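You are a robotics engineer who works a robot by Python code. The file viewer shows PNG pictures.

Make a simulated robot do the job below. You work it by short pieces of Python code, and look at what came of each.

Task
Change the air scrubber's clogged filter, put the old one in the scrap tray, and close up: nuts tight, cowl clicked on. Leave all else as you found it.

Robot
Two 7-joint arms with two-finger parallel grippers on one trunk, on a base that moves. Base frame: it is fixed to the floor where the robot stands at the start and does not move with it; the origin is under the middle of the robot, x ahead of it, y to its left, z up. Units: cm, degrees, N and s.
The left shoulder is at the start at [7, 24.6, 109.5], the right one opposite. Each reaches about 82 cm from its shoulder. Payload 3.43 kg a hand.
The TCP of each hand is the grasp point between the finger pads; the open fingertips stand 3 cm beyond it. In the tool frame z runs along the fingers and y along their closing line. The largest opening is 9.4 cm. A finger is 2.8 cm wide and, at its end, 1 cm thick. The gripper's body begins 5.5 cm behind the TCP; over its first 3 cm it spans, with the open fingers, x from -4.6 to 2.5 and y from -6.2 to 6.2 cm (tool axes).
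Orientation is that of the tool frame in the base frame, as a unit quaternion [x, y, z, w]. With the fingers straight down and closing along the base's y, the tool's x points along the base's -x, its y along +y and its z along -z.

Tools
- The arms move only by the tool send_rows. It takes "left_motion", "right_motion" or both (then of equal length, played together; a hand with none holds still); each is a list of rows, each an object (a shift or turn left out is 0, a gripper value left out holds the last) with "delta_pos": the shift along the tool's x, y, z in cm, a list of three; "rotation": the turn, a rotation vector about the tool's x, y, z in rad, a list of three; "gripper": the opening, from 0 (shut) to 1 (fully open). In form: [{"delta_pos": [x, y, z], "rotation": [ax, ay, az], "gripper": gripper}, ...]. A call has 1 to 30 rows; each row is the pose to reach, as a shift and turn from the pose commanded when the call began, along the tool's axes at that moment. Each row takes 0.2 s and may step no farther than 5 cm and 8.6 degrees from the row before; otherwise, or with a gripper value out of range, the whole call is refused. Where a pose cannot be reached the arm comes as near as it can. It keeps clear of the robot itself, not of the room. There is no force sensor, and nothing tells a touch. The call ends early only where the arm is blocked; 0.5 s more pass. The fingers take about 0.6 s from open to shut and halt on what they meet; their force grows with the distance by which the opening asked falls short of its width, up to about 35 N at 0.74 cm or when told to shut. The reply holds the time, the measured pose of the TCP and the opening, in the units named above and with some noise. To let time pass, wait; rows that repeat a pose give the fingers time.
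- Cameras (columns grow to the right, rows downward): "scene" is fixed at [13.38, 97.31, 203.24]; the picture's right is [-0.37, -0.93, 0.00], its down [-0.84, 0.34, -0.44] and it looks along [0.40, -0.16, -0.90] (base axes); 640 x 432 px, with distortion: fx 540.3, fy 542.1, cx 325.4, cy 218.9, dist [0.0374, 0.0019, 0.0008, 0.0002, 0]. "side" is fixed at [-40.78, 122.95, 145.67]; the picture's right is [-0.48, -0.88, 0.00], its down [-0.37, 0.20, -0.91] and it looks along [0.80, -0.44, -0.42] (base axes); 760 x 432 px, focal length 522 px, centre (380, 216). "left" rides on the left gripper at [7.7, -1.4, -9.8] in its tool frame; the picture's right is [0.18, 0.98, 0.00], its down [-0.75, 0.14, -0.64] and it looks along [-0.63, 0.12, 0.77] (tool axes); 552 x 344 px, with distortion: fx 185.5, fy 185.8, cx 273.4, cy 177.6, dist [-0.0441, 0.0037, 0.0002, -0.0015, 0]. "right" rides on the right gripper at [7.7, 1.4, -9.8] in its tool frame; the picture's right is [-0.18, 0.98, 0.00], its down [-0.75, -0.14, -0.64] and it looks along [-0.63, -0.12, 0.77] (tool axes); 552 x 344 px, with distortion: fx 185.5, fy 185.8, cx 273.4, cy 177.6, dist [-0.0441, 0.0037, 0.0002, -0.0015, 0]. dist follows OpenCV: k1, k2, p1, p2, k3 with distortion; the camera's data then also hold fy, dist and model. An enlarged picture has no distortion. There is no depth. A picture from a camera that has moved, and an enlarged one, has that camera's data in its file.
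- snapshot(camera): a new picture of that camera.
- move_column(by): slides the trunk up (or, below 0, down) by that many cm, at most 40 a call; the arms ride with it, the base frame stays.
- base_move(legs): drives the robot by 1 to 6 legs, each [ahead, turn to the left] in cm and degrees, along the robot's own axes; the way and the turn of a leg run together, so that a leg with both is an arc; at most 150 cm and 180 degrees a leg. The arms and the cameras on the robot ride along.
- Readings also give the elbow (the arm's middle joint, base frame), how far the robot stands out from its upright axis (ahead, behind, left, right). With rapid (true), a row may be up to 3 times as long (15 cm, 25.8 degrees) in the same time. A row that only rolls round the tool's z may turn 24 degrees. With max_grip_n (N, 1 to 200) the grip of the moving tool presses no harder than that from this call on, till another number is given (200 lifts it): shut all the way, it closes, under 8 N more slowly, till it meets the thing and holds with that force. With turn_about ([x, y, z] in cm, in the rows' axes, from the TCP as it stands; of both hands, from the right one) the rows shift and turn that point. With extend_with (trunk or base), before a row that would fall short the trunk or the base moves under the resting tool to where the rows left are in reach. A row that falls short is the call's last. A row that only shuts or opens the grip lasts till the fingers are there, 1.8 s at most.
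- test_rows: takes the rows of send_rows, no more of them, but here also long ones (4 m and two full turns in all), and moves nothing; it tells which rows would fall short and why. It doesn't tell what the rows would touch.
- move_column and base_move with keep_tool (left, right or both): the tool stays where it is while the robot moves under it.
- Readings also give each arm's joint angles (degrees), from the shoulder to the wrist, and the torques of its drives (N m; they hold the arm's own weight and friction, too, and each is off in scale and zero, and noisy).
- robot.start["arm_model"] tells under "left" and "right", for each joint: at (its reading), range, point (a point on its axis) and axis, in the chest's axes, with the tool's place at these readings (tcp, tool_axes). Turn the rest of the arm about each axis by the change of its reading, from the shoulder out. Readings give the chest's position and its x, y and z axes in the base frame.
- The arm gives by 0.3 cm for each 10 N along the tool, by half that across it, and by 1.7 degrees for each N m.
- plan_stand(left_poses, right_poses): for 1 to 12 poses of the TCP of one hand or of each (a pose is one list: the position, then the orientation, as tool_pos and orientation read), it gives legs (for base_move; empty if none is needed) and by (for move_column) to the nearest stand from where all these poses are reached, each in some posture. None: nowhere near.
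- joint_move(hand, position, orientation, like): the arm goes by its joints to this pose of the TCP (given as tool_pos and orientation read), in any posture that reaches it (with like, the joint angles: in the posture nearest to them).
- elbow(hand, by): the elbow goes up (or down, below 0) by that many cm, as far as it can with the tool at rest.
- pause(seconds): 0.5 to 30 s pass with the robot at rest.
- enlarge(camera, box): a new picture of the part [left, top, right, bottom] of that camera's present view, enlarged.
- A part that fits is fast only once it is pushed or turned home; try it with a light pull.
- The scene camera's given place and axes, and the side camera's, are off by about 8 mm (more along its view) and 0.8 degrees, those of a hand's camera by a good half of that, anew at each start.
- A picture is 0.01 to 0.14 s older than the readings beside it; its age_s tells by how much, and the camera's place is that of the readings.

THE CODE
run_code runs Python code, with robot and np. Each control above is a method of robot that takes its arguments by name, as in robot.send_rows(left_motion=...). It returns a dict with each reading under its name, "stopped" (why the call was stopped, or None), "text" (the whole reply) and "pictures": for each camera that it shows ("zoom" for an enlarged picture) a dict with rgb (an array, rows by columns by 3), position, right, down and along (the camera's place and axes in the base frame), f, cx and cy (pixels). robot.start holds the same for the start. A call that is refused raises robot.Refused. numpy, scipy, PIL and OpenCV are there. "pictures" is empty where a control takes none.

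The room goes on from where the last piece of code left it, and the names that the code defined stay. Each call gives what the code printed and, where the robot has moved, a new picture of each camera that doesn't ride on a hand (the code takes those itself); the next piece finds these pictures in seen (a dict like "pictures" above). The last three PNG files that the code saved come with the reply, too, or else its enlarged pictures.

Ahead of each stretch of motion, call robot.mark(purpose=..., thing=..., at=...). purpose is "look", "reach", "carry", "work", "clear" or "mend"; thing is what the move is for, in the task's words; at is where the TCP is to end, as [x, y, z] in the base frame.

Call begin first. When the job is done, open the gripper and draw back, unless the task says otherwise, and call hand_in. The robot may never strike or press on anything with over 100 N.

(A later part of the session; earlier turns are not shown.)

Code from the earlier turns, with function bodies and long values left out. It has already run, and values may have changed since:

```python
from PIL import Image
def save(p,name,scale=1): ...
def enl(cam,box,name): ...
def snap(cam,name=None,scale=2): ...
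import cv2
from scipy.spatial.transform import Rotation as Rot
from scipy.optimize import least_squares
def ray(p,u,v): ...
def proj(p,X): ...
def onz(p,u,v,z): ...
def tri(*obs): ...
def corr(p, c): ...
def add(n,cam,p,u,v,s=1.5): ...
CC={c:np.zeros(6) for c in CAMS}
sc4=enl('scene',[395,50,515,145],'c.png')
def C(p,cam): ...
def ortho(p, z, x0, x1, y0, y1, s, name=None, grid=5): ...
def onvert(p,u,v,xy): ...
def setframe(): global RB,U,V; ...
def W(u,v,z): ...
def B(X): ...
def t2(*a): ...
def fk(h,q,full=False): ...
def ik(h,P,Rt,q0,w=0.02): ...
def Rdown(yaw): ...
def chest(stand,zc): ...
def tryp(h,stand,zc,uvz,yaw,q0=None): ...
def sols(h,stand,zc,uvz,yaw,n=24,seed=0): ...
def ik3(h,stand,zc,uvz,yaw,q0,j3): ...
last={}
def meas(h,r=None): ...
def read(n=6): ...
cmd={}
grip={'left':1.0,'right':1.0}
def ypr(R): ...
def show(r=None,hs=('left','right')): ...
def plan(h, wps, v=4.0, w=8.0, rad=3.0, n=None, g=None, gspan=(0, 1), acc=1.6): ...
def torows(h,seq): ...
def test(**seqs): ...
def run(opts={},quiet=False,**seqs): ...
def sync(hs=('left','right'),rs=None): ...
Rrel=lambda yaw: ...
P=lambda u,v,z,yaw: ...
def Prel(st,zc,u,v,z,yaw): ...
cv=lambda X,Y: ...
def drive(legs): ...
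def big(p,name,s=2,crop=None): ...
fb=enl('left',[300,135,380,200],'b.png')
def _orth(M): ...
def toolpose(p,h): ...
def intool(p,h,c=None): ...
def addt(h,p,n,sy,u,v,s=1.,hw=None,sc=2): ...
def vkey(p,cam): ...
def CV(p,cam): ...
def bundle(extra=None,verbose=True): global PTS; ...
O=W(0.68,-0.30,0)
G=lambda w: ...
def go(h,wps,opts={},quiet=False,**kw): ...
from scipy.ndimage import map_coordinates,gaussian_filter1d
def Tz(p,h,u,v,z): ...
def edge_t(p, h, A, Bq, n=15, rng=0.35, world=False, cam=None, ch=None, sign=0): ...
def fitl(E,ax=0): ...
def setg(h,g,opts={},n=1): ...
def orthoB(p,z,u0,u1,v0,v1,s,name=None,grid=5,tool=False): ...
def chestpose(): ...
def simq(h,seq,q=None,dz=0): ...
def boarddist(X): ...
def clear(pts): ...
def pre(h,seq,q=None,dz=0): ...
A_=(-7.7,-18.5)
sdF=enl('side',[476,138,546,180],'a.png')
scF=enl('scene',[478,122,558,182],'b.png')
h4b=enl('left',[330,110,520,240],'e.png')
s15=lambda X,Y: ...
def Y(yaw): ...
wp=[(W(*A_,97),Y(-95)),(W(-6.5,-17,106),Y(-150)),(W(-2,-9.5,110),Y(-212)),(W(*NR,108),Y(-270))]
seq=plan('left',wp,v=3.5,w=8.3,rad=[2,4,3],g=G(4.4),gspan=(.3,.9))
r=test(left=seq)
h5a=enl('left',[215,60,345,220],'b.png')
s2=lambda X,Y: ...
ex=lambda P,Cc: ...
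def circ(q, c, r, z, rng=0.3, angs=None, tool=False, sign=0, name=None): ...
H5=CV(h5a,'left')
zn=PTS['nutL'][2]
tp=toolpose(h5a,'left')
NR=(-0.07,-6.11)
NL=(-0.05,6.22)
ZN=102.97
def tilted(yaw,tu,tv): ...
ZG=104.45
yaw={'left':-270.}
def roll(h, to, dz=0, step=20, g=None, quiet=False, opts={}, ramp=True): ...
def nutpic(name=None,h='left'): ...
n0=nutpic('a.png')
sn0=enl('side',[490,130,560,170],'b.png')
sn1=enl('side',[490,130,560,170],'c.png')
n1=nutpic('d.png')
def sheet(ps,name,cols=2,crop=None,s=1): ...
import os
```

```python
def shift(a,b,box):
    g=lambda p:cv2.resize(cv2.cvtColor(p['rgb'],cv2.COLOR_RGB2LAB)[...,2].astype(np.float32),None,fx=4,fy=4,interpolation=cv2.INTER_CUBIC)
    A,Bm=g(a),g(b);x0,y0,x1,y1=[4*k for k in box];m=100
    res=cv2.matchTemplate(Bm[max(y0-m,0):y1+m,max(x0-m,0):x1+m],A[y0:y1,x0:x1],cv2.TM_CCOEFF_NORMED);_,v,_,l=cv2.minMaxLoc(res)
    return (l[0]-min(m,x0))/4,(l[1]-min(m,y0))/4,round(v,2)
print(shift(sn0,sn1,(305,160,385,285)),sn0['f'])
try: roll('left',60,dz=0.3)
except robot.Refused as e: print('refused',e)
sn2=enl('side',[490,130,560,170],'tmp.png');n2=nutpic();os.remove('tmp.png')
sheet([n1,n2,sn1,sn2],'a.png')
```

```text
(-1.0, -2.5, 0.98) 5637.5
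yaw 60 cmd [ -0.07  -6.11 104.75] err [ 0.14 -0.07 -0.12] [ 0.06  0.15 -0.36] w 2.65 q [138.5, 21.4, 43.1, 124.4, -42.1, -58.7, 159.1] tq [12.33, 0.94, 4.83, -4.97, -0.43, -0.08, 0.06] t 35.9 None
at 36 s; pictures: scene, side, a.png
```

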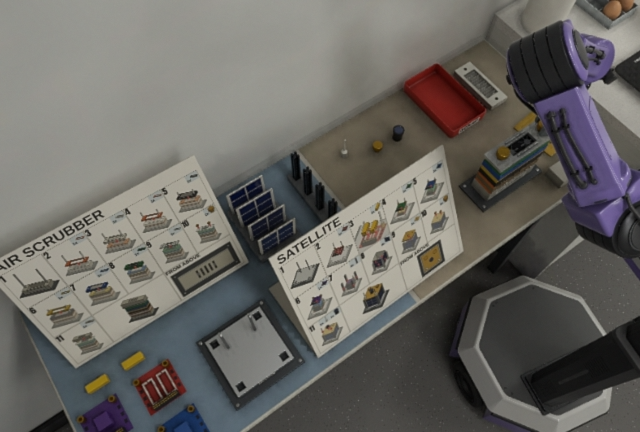

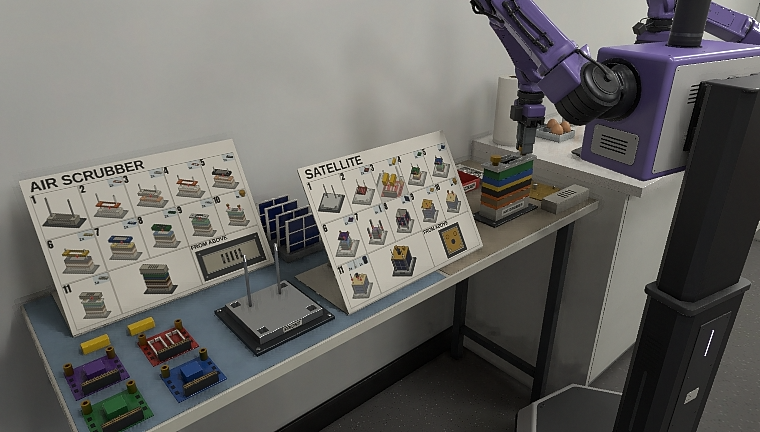

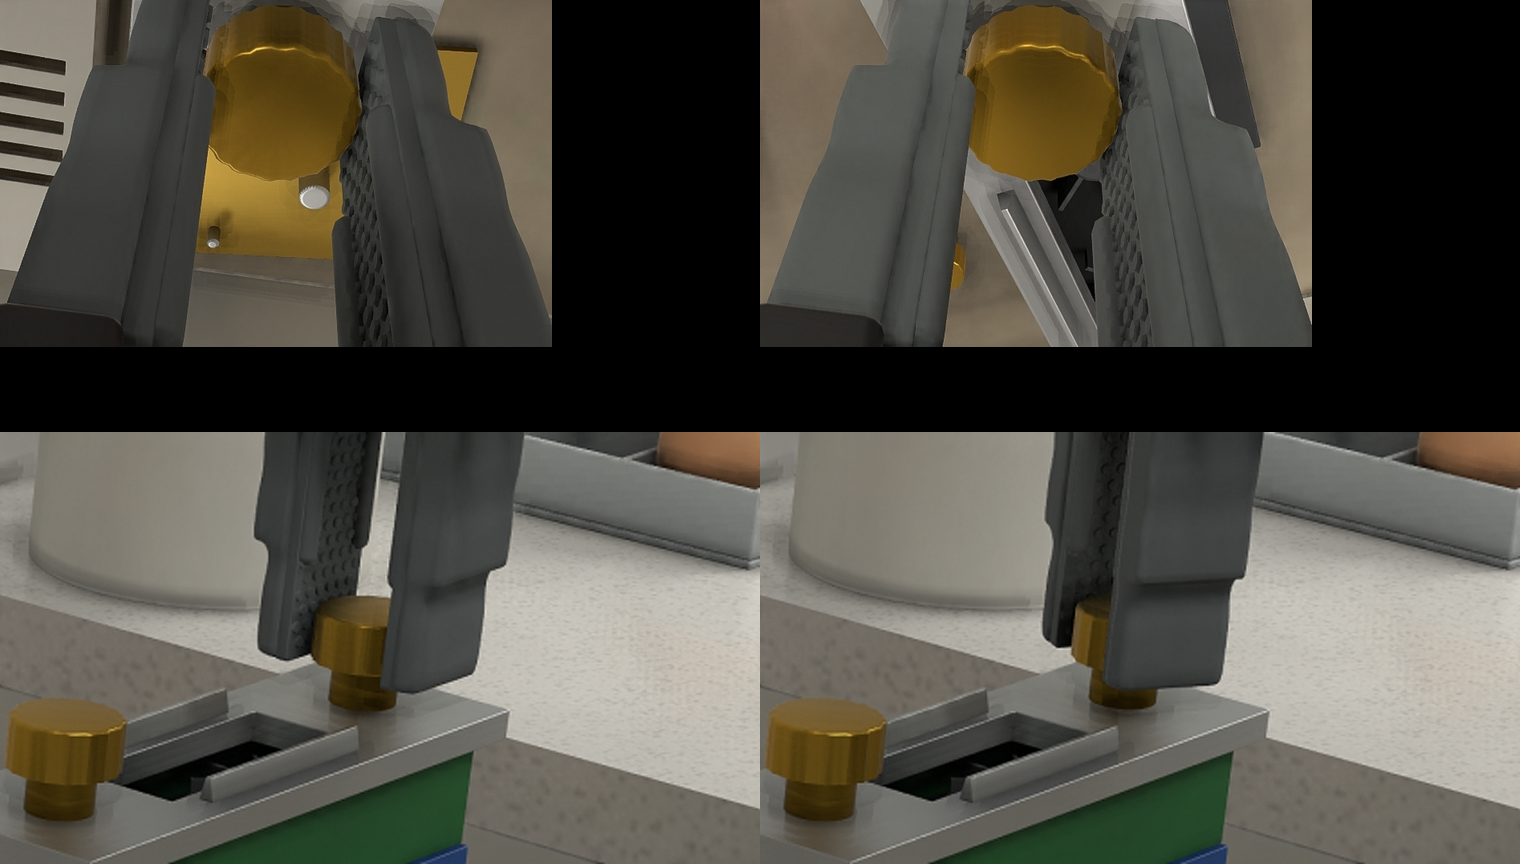

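```python
def rows_roll(d,dz,step=23,ramp=True):
    n=max(int(np.ceil(abs(d)/step)),1)
    wts=np.r_[.5,np.ones(n-1),.5] if(ramp and n>=3) else np.ones(n);f=np.cumsum(wts)/wts.sum()
    return [{'rotation':[0,0,float(-np.radians(d*a))],'delta_pos':[0,0,float(-dz*a)]} for a in f]
def rewind(h,to,dz,gopen=G(3.7),gclose=0,opts={}):
    d=to-yaw[h];rows=[{'gripper':gopen}]+rows_roll(d,dz);rows+=[dict(rows[-1]),dict(rows[-1],gripper=gclose)]
    r=robot.send_rows(**{h+'_motion':rows},**opts);last.update(r)
    P,R=cmd[h];cmd[h]=(P-R[:,2]*dz,R@Rot.from_rotvec([0,0,-np.radians(d)]).as_matrix());yaw[h]=to;grip[h]=gclose
    Pm,Rm=meas(h,r);print('regrip',to,'cmd',B(cmd[h][0]),'err',RB.T@(Pm-cmd[h][0]),'w',r[h+'_width'],'q',r[h+'_joint angles'],'clear',clear(np.array([B(chestpose()[0]+chestpose()[1]@p) for p in fk(h,r[h+'_joint angles'],True)[2]])),'t',r['time_s'],r['stopped'])
    if r['stopped']: print(r['text']);raise RuntimeError('stopped')
def sidepic(box=[490,130,560,170]): return robot.enlarge(camera='side',box=box)['pictures']['zoom']
def handpic(box=[225,135,315,215],h='left'): return robot.enlarge(camera=h,box=box)['pictures']['zoom']
rewind('left',-275,-0.2)
sn3=sidepic()
roll('left',62,dz=0.4)
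sn4=sidepic();n4=handpic()
sheet([sn0,sn2,sn3,sn4],'a.png',crop=(200,100,520,330),s=2)
```

```text
regrip -275 cmd [ -0.07  -6.11 104.55] err [ 0.14  0.06 -0.11] w 2.65 q [86.9, 41.2, 91.2, 124.3, -56.7, -110.4, -144.4] clear 5.0 t 40.7 None
yaw 62 cmd [ -0.07  -6.11 104.95] err [ 0.1  -0.01 -0.48] [ 0.06  0.15 -0.07] w 2.65 q [142.9, 16.7, 39.3, 124.4, -37.1, -53.4, 155.7] tq [14.94, 2.77, 5.62, -7.78, -0.5, -0.1, 0.05] t 44.9 None
at 45 s; pictures: scene, side, a.png
```

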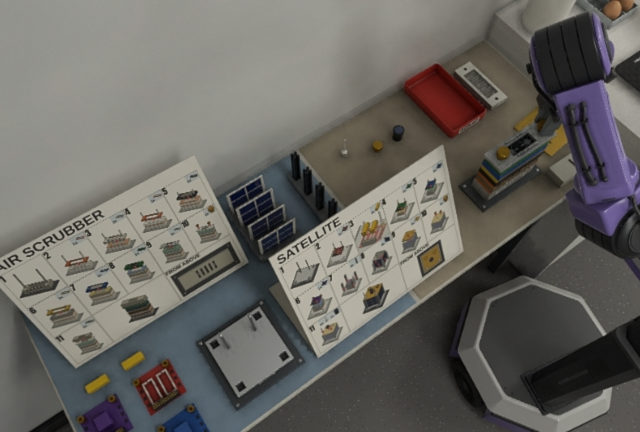

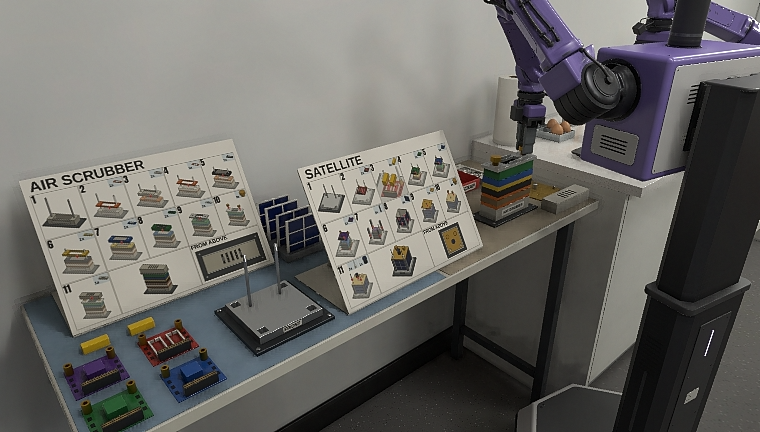

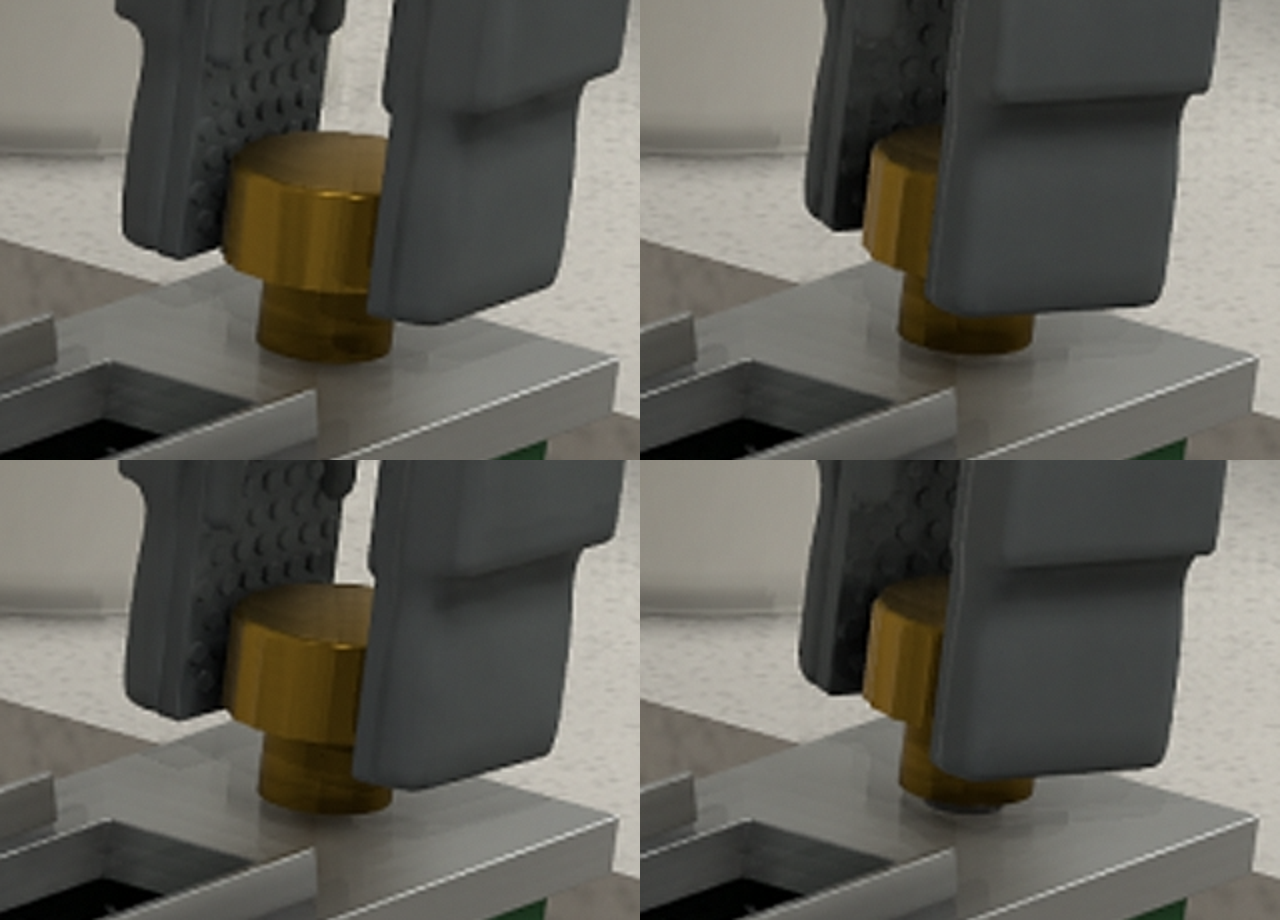

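```python
rewind('left',-275,-0.2)
sn5=sidepic()
roll('left',62,dz=0.35)
sn6=sidepic();n6=handpic()
sheet([sn0,sn4,sn5,sn6],'a.png',crop=(200,100,520,330),s=2)
```

```text
regrip -275 cmd [ -0.07  -6.11 104.75] err [ 0.24 -0.07 -0.11] w 2.65 q [88.7, 41.2, 90.6, 124.3, -55.3, -110.1, -144.6] clear 5.2 t 49.6 None
yaw 62 cmd [ -0.07  -6.11 105.1 ] err [ 0.14 -0.06 -0.14] [0.1  0.05 0.19] w 2.65 q [144.0, 16.0, 38.8, 124.4, -35.6, -52.9, 154.7] tq [14.45, 2.61, 6.01, -7.81, -0.3, 0.13, 0.05] t 54.2 None
at 54 s; pictures: scene, side, a.png
```

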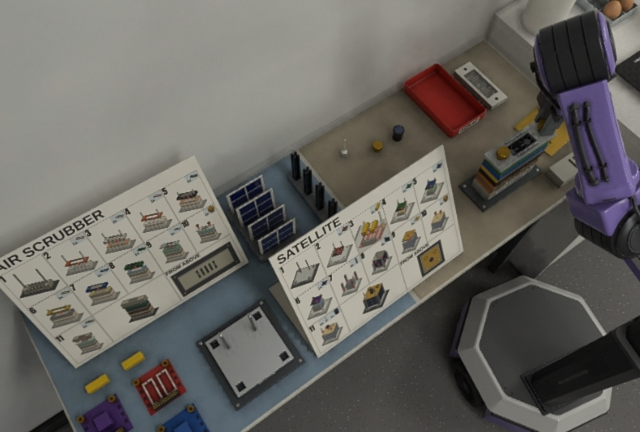

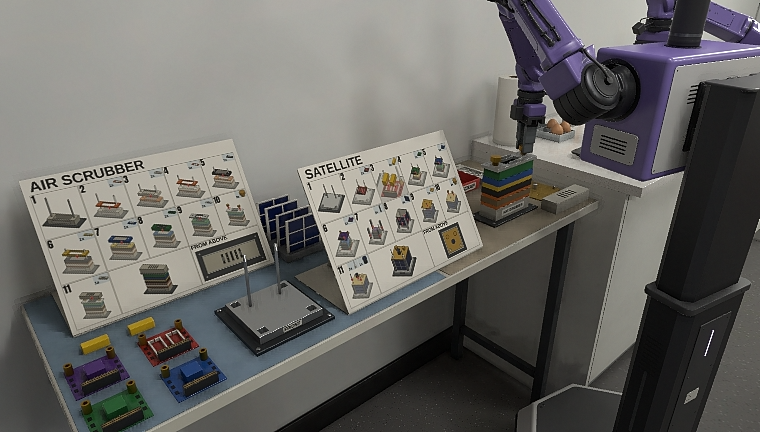

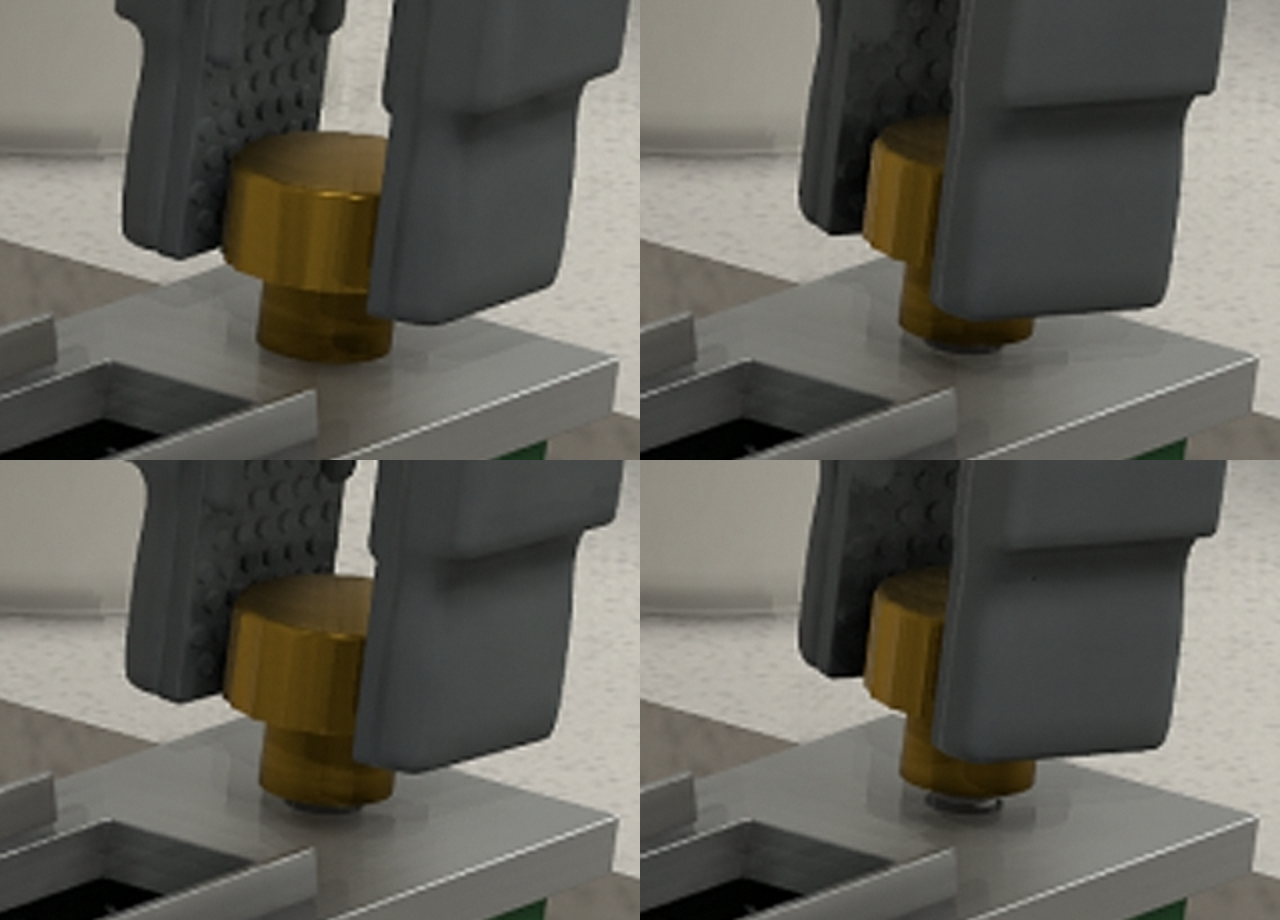

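```python
def neck(p,x0=345,x1=375,y0=200,y1=300):
    b=cv2.cvtColor(p['rgb'],cv2.COLOR_RGB2LAB)[y0:y1,x0:x1,2].astype(float).mean(1);i=np.where(b>143)[0]
    if not len(i): return None
    i=i.max();return round(y0+i+(b[i]-143)/(b[i]-b[min(i+1,len(b)-1)]+1e-6),1)
print([neck(p) for p in(sn0,sn1,sn2,sn3,sn4,sn5,sn6)])
rewind('left',-275,-0.22)
sn7=sidepic()
roll('left',62,dz=0.35)
sn8=sidepic();n8=handpic();print(neck(sn7),neck(sn8))
sheet([sn7,sn8],'a.png',crop=(200,100,520,330),s=2)
```

```text
[np.float64(278.4), np.float64(269.3), np.float64(262.3), np.float64(269.1), np.float64(262.3), np.float64(270.1), np.float64(264.0)]
regrip -275 cmd [ -0.07  -6.11 104.88] err [ 0.08 -0.21 -0.07] w 2.64 q [89.5, 41.2, 90.0, 124.2, -55.3, -109.2, -145.0] clear 5.5 t 58.7 None
yaw 62 cmd [ -0.07  -6.11 105.23] err [ 0.   -0.1  -0.34] [-0.05  0.1  -0.07] w 2.64 q [143.5, 16.5, 39.3, 124.4, -36.1, -53.6, 155.2] tq [14.81, 2.44, 5.19, -7.23, -0.45, -0.22, 0.07] t 62.9 None
266.8 261.9
at 63 s; pictures: scene, side, a.png
```

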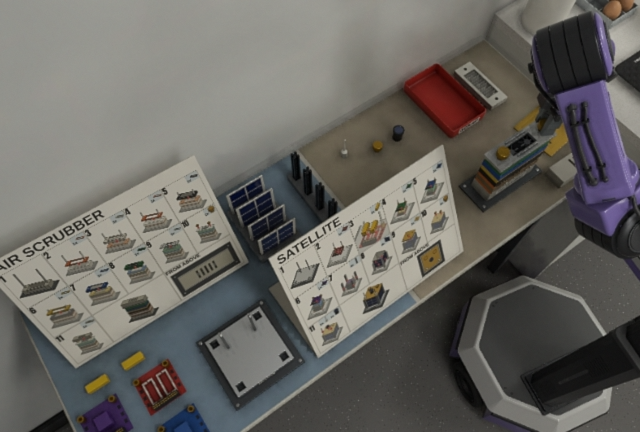

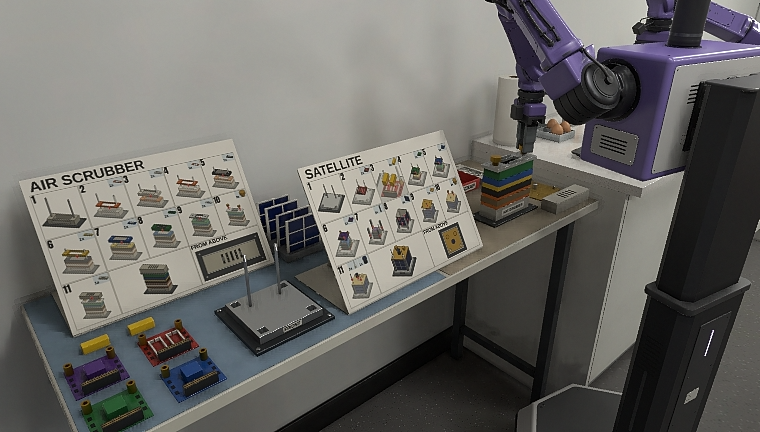

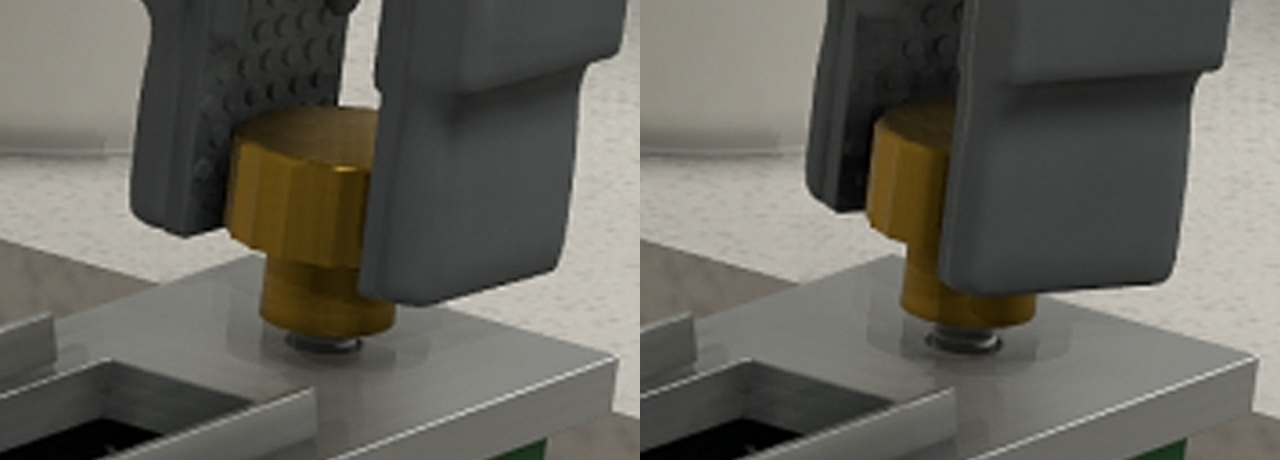

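```python
turned=1341;pics=[]
for i in range(3):
    rewind('left',-275,-0.23)
    r=roll('left',62,dz=0.35);turned+=337
    p=sidepic();pics.append(p);print(turned,neck(p))
    if r['left_joint torques'][3]>-5.3: print('pull has eased');break
sheet(pics,'a.png',crop=(200,100,520,330),s=2)
```

```text
regrip -275 cmd [ -0.07  -6.11 105.  ] err [ 0.04 -0.05 -0.05] w 2.66 q [88.6, 41.2, 90.9, 124.5, -55.4, -110.3, -144.1] clear 5.3 t 67.7 None
yaw 62 cmd [ -0.07  -6.11 105.35] err [ 0.08 -0.07  0.05] [ 0.1  -0.21 -0.23] w 2.66 q [143.7, 17.2, 39.7, 124.4, -36.2, -54.4, 155.6] tq [11.6, 2.18, 4.31, -5.42, -0.24, -0.19, 0.02] t 72.0 None
1678 249.6
regrip -275 cmd [ -0.07  -6.11 105.12] err [ 0.18  0.07 -0.11] w 2.66 q [86.7, 41.3, 92.0, 124.4, -56.0, -111.3, -144.0] clear 5.1 t 76.7 None
yaw 62 cmd [ -0.07  -6.11 105.47] err [ 0.16 -0.01 -0.02] [ 0.1  -0.21  0.02] w 2.66 q [144.2, 16.9, 39.6, 124.4, -35.7, -54.4, 155.3] tq [11.88, 1.35, 4.74, -4.75, 0.01, 0.12, 0.04] t 80.9 None
2015 247.3
pull has eased
at 81 s; pictures: scene, side, a.png
```

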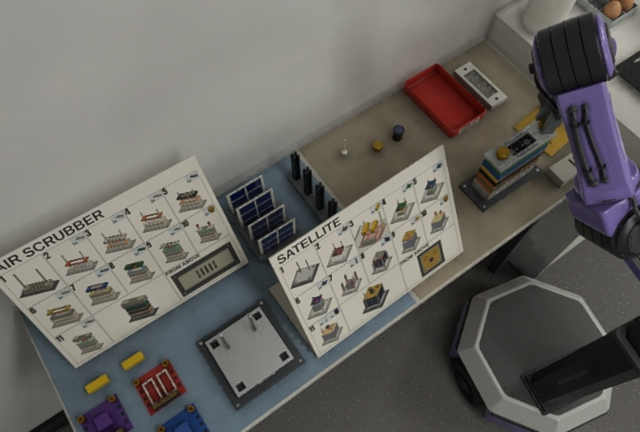

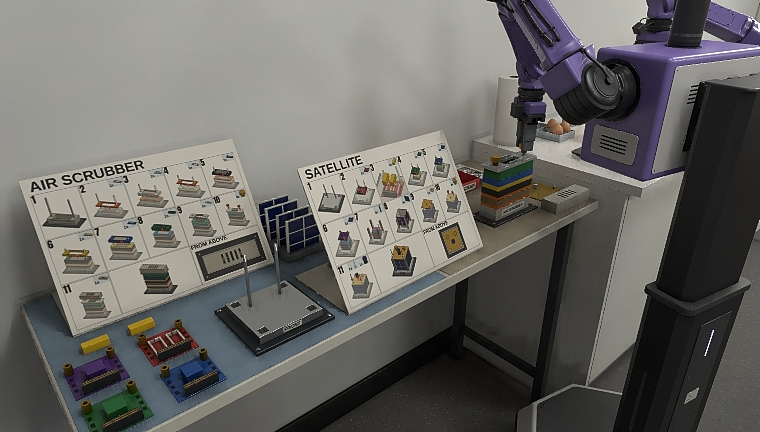

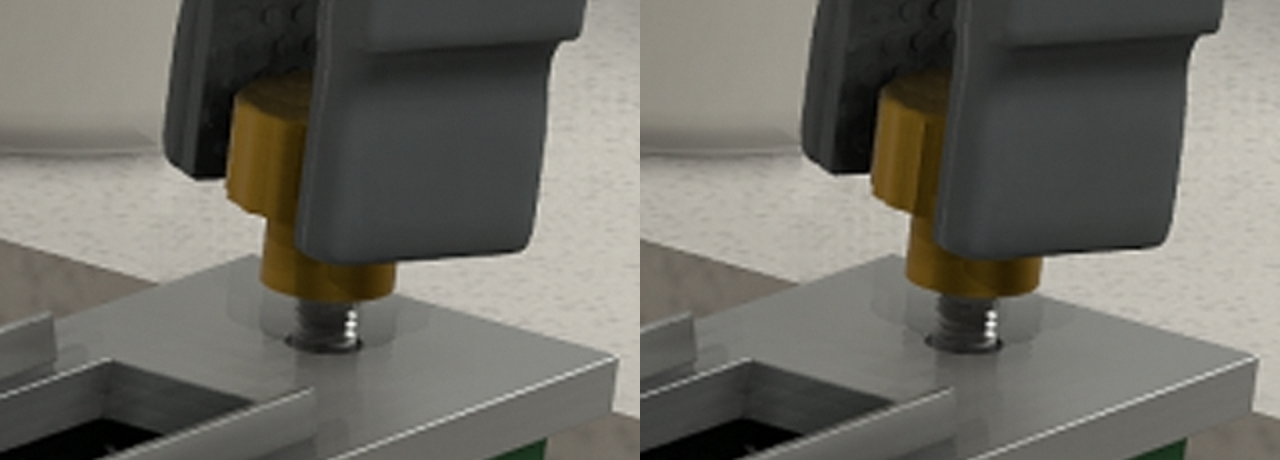

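```python
n9=handpic();print('nut in tool',circ(intool(n9,'left'),(0,0),1.35,1.62,angs=np.r_[np.arange(135,226,4)],tool=True))
PN1=(12.7,-17.0);PN2=(11.9,-11.4)
wp=[(W(*NR,108.5),Y(62)),(W(7,-13,107),Y(-15)),(W(*PN1,100),Y(-85)),(W(*PN1,91),Y(-110)),(W(*PN1,89.1),Y(-110))]
kw=dict(v=[2,3.5,3.5,3,.8],w=8.3,rad=[1.2,4,3,0])
seq=plan('left',wp,**kw);print(len(seq));q1=pre('left',seq);r=test(left=seq)
wp2=[(W(*PN1,96),Y(-115)),(W(8,-10,108),Y(-175)),(W(1,3,110.5),Y(-240)),(W(*NL,107.5),Y(-275))]
sv=cmd['left'];cmd['left']=seq[-1][:2];pre('left',plan('left',wp2,w=8.3),q1);cmd['left']=sv
```

```text
nut in tool [0.04 0.02 1.36 0.01]
27
pred q [ 85.  10.  69.  73. -66. -80. -12.] el [  2.  12. 121.] max ik err 0.0 board clearance 5.3
every row is in reach
pred q [  85.   69.   99.  138.  -49. -116. -156.] el [ -8.  39. 124.] max ik err 0.0 board clearance 5.5
at 81 s; pictures: scene, side, 165_zoom.png
```

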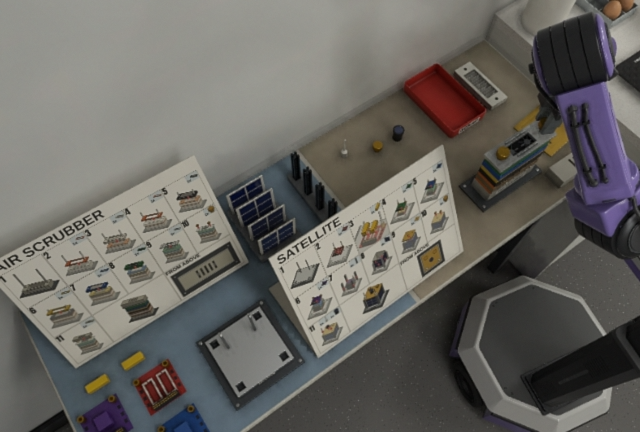

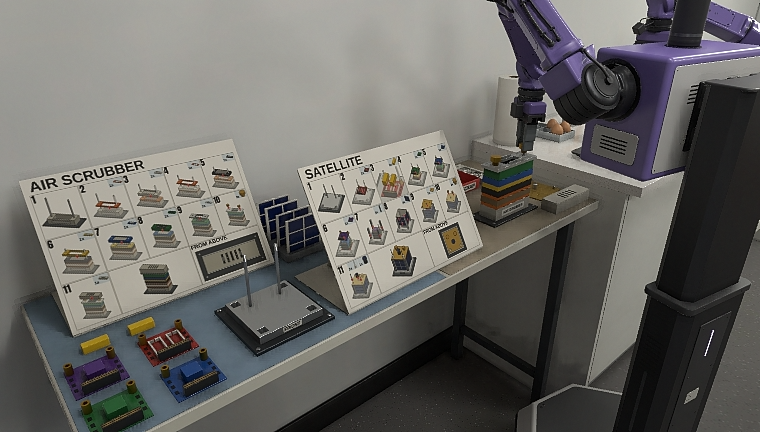

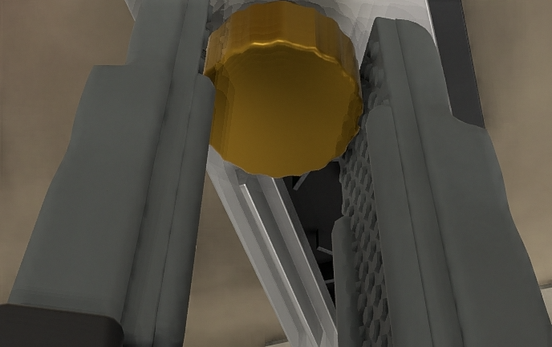

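```python
robot.mark(purpose='carry',thing='right nut',at=[float(x) for x in W(*PN1,89.1)])
go('left',wp,**kw);yaw['left']=-110.
sdH=enl('side',[476,138,566,205],'a.png')
h6=snap('left','b.png')
scH=enl('scene',[478,80,578,182],'c.png')
print(B(toolpose(h6,'left')[0]))
```

```text
left cmd [ 12.7 -17.   89.1] err [0.25 0.02 0.07] [-0.2  -0.11  0.17] w 2.66 q [84.5, 10.0, 69.1, 72.3, -66.0, -79.6, -12.1] tq [16.66, -0.78, 8.49, -0.73, 0.1, -0.02, -0.03] ch 124.7 t 87.0
[ 12.83 -16.98  89.24]
at 87 s; pictures: scene, side, a.png, b.png, c.png
```

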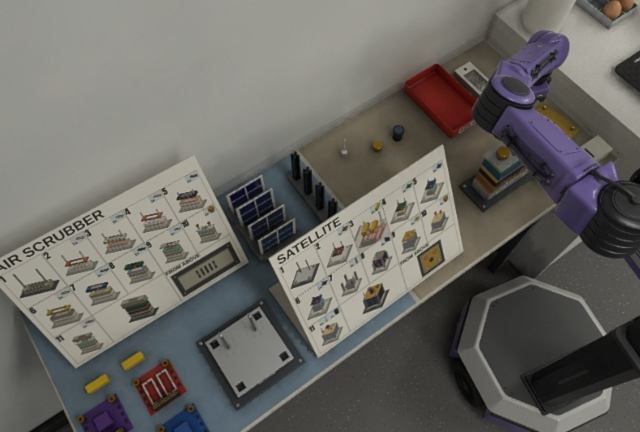

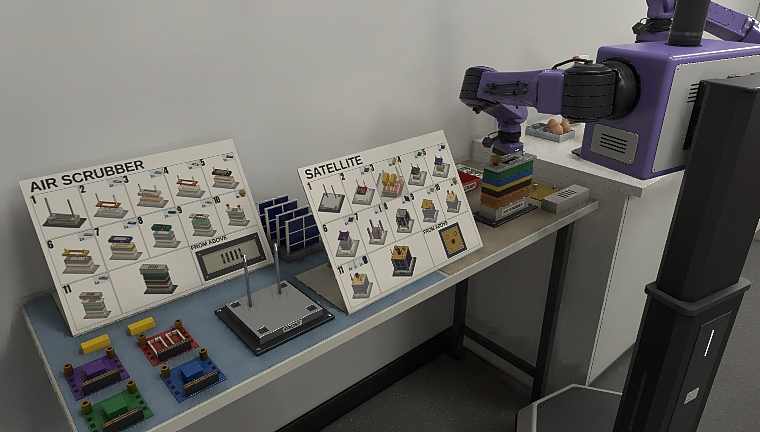

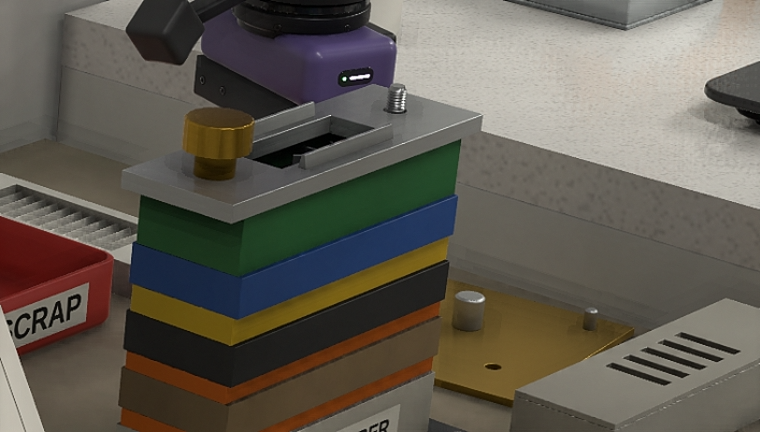

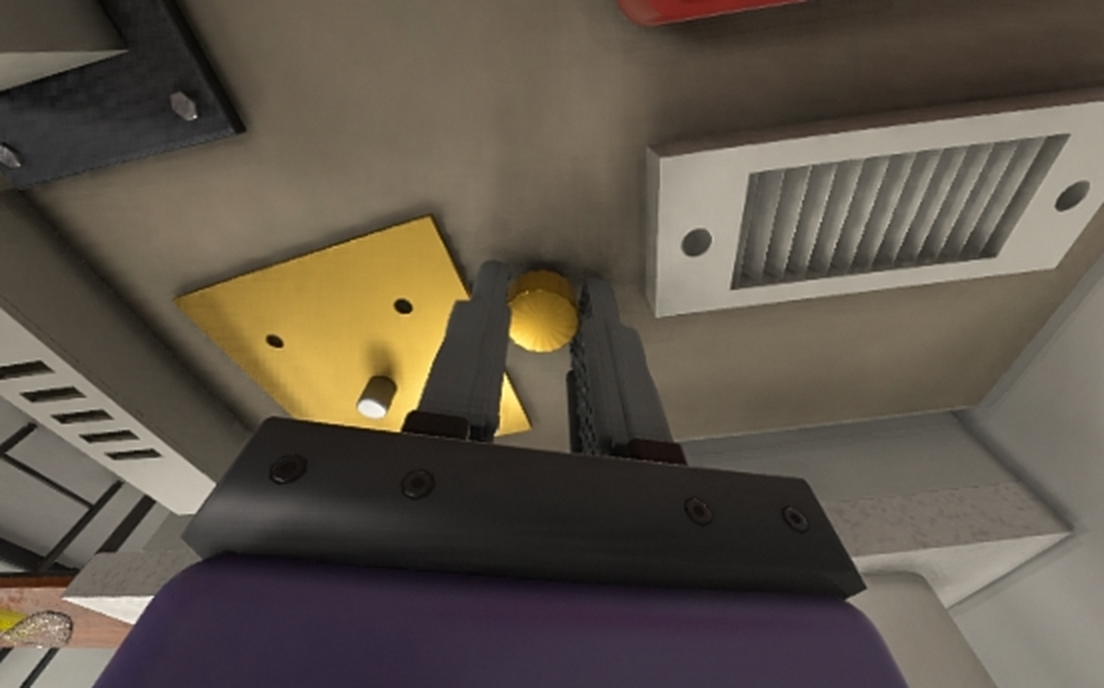

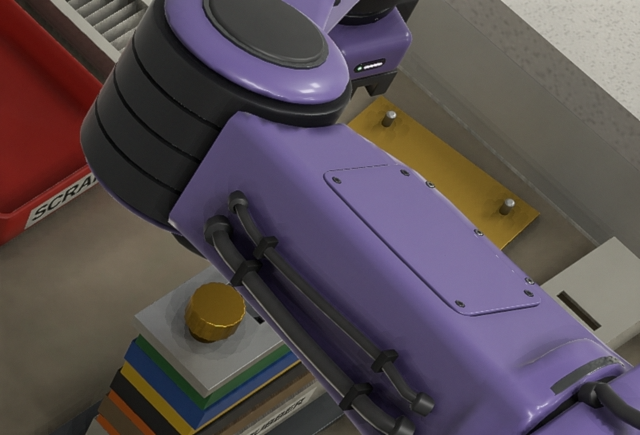

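```python
h6a=handpic([310,40,440,170]);h6b=handpic([430,30,552,150]);h6c=handpic([75,95,245,220]);sdI=sidepic([500,138,545,168])
sheet([h6a,h6b],'a.png',s=1.6,cols=1);big(h6c,'b.png');save(sdI,'c.png')
```

```text
at 87 s; pictures: a.png, b.png, c.png
```

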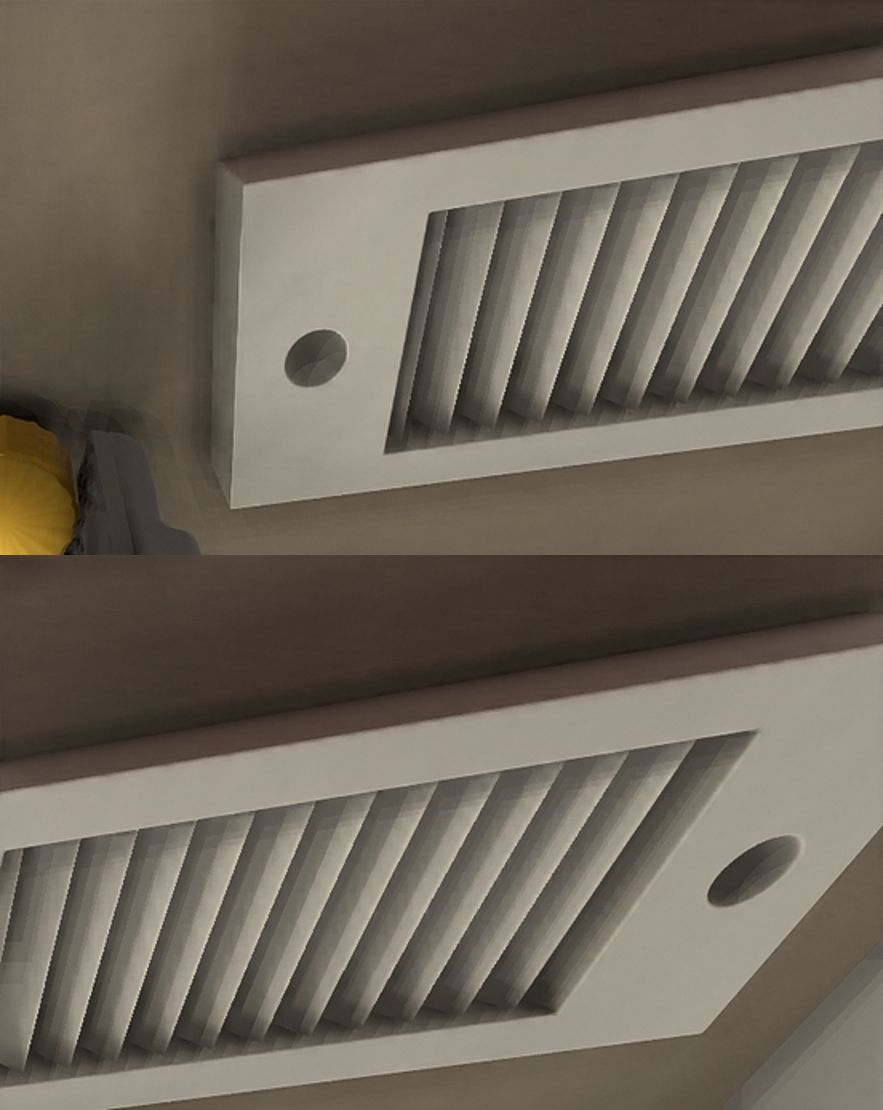

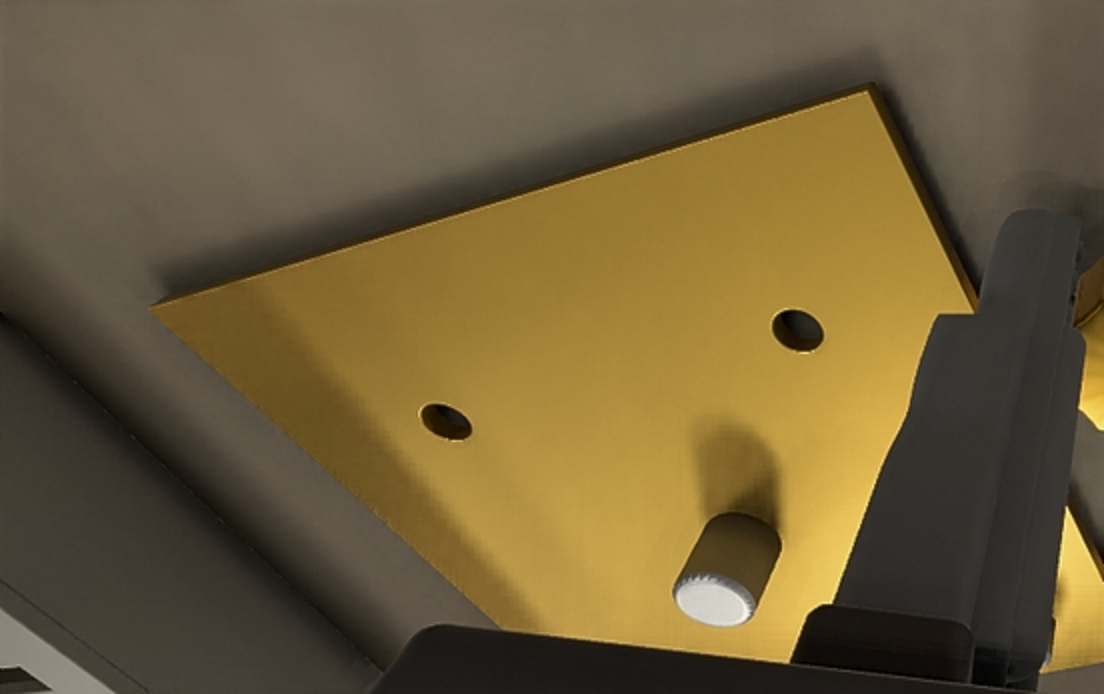

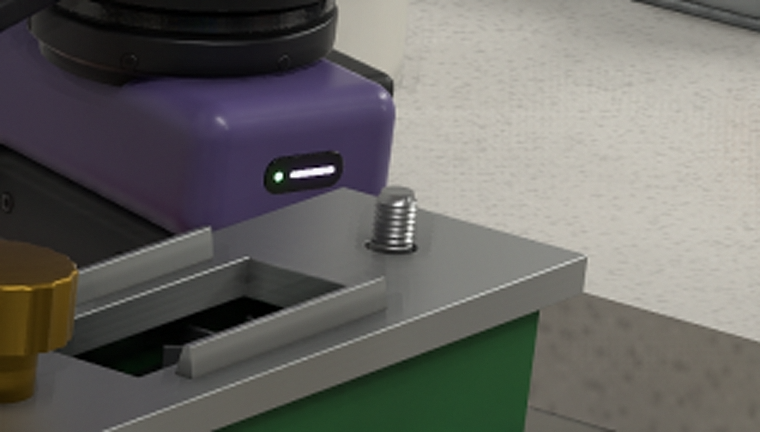

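```python
s16=lambda X,Y,oy=0:((X+.5)/1.6-.5,(Y-oy+.5)/1.6-.5)
add('yhole','left',h6c,*s2(446,422),.8);add('yholeB','left',h6c,*s2(797,331),.8);add('ybig','left',h6c,*s2(715,602),1.2)
add('BR','left',h6,*s2(183,107),1)
add('fHn','left',h6a,*s16(316,357),.8);add('fHn','scene',sc4,510,222,1)
add('fHf','left',h6b,*s16(755,871,555),1.5);add('fHf','scene',sc4,367,88,1);add('fHf','left',fb,*s2(1008,394),1)
add('fNL','left',h6a,*s16(244,184),.8);add('fNL','scene',sc4,490,260,1.2)
add('fNR','left',h6a,*s16(232,509),.8);add('fNR','scene',sc4,559,214,1.2);add('fNR','left',h4b,1064-552,204,1e3)
add('fFR','left',h6b,*s16(704,1033,555),1);add('fFR','scene',sc4,388,55,1.2);add('fFR','left',fb,*s2(992,489),1)
ex0=ex
ex=lambda P,Cc:ex0(P,Cc)+[(P['fHn'][2]-P[n][2])/.03 for n in('fHf','fNL','fNR','fFR')]
bundle(ex)
H6=CV(h6a,'left');zf=PTS['fHn'][2]
print('hole',circ(H6,B(PTS['fHn'])[:2],.5,zf,rng=.15))
print('filter bottom',B(onvert(H6,*s16(221,160),PTS['fNL'][:2])))
SI=CV(sdI,'side')
for n,uv in [('rod top',(397,193)),('rod l',(373,225)),('rod r',(416,225)),('hole l',(364,246)),('hole r',(418,246)),('tip l',(381,193)),('tip r',(413,193))]: print(n,B(onvert(SI,*uv,W(*NR,0)[:2])))
q=CV(h6,'left');print('true tool z',B(q['position'])[2]-(B(corr(h6,CC['left'])['position'])[2]-B(toolpose(h6,'left')[0])[2]))
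```

```text
scene [ 0.32 -0.27  0.84] [0.37 0.78 0.6 ] +- [0.23 0.25 0.34] [0.1  0.1  0.12]
side [-0.05 -0.5   0.17] [-0.13 -0.25 -0.11] +- [0.3  0.29 0.44] [0.12 0.13 0.11]
left [ 0.12 -0.09  0.57] [ 0.26  0.32 -0.32] +- [0.03 0.06 0.1 ] [0.12 0.09 0.07]
right [-0.23  0.16  0.4 ] [-0.13 -0.34  0.14] +- [0.24 0.23 0.32] [0.24 0.23 0.26]
BL [ 3.41  9.08 85.85] +- [0.08 0.07 0.12]
BR [ 3.45 -8.88 85.86] +- [0.05 0.05 0.11]
FL [-3.57  9.09 85.86] +- [0.06 0.06 0.11]
FR [-3.55 -8.88 85.87] +- [0.04 0.05 0.11]
cowlBL [  2.43   8.51 103.88] +- [0.05 0.05 0.11]
cowlBR [  2.41  -8.44 103.89] +- [0.06 0.07 0.11]
cowlFL [ -2.48   8.52 103.88] +- [0.05 0.05 0.11]
cowlFR [ -2.49  -8.43 103.88] +- [0.05 0.07 0.11]
fFR [ 31.92 -17.86  86.89] +- [0.13 0.09 0.14]
fHf [ 30.65 -15.1   86.88] +- [0.11 0.08 0.14]
fHn [ 18.31 -15.11  86.89] +- [0.07 0.07 0.14]
fNL [ 17.03 -12.35  86.88] +- [0.06 0.06 0.14]
fNR [ 17.07 -17.91  86.89] +- [0.07 0.09 0.14]
nutL [ -0.     6.25 102.97] +- [0.07 0.07 0.12]
opBR [  1.33  -3.47 100.62] +- [0.04 0.05 0.1 ]
opFL [ -1.48   3.65 100.64] +- [0.05 0.05 0.11]
plBL [  2.73   8.68 100.61] +- [0.06 0.06 0.11]
plFL [ -2.87   8.7  100.62] +- [0.06 0.06 0.11]
plFR [ -2.84  -8.44 100.6 ] +- [0.05 0.05 0.11]
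ybig [  4.26 -20.96  87.  ] +- [0.06 0.07 0.12]
yhole [  0.51 -17.59  85.49] +- [0.05 0.05 0.12]
yholeB [  7.04 -16.78  85.49] +- [0.05 0.05 0.12]
ypin [  0.27 -25.13  86.37] +- [0.13 0.17 0.19]
{'tipN': array([1.36, 0.07, 2.95]), 'tipF': array([-1.36,  0.07,  2.95]), 'so': array([ 2.45,  3.91, -6.43]), 'si': array([ 2.45,  2.14, -6.43]), 'b1': array([ 2.28,  4.78, -5.52]), 'b2': array([ 2.43,  4.62, -7.45])}
rms 0.44155450228377613 [('cowlBL', 'scene', array([-2.1,  0.4]))]
hole [ 18.3  -15.14   0.49   0.  ]
filter bottom [ 17.05 -12.33  85.33]
rod top [ -0.04  -6.09 101.7 ]
rod l [  0.27  -5.89 101.03]
rod r [ -0.39  -6.32 101.1 ]
hole l [  0.37  -5.82 100.6 ]
hole r [ -0.46  -6.36 100.69]
tip l [  0.21  -5.93 101.67]
tip r [ -0.28  -6.25 101.72]
true tool z 89.23906995203347
at 87 s; pictures: none, as the robot has not moved
```

```python
ZT=85.1
def nudge(h,du=0,dv=0,dz=0): cmd[h]=(cmd[h][0]+RB@np.array([du,dv,dz]),cmd[h][1])
nudge('left',.12,0,.08)
P_,R_=cmd['left'];Pd=P_-[0,0,.14];PN1=tuple(B(P_)[:2])
run(left=[(Pd,R_,None),(Pd,R_,None),(Pd,R_,G(3.9))])
n10=handpic();print('nut in tool',circ(intool(n10,'left'),(0,0),1.35,1.62,angs=np.r_[np.arange(100,261,4)],tool=True))
robot.mark(purpose='reach',thing='left nut',at=[float(x) for x in W(*NL,ZG)])
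wp=[(W(*PN1,96),Y(-115)),(W(8,-10,108),Y(-175)),(W(1,3,110),Y(-240)),(W(*NL,107.3),Y(-275))]
kw=dict(v=[2.5,3.5,3.5,3],w=8.3,rad=[2.5,4,2.5],g=G(4.3),gspan=(.3,.6))
seq=plan('left',wp,**kw);print(len(seq));pre('left',seq);r=test(left=seq);assert 'every row' in r['text']
go('left',wp,**kw);yaw['left']=-275.
h7=snap('left','a.png');h7a=handpic([215,70,335,210])
tp=toolpose(h7,'left');print(B(tp[0]),ypr(tp[1]))
zz=(B(tp[0])[2]+last['left_tool_pos'][2]+107.3)/3
print('nutL tool',circ(intool(h7a,'left'),(0,0),1.37,zz-ZN,angs=np.arange(65,296,5),tool=True),'world',circ(CV(h7a,'left'),NL,1.37,ZN,angs=np.arange(-30,201,5)))
scI=enl('scene',[420,60,578,182],'c.png')
```

```text
left uvz [ 12.85 -17.02  88.99] yaw,tilt [-110.41    0.05   -0.1 ] w 3.96 q [84.4, 10.0, 69.0, 72.3, -66.1, -79.5, -12.6] el [  2.  12. 121.]
t 87.8 chest [24.12, 13.76, 124.71] stopped None
nut in tool [0.01 0.08 1.31 0.01]
25
pred q [  84.   69.   99.  138.  -50. -115. -156.] el [ -8.  39. 124.] max ik err 0.0 board clearance 5.5
every row is in reach
left cmd [ -0.05   6.22 107.3 ] err [ 0.16 -0.1  -0.03] [-0.14 -0.39  0.  ] w 4.25 q [84.7, 69.3, 99.3, 137.9, -50.0, -115.5, -156.1] tq [8.76, 0.99, 7.74, 0.06, 0.03, -0.07, -0.03] ch 124.3 t 93.3
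[ -0.14   6.27 107.35] [84.9   0.39 -0.11]
nutL tool [-0.05  0.02  1.36  0.02] world [-0.13  6.34  1.36  0.02]
at 93 s; pictures: scene, side, a.png, c.png
```

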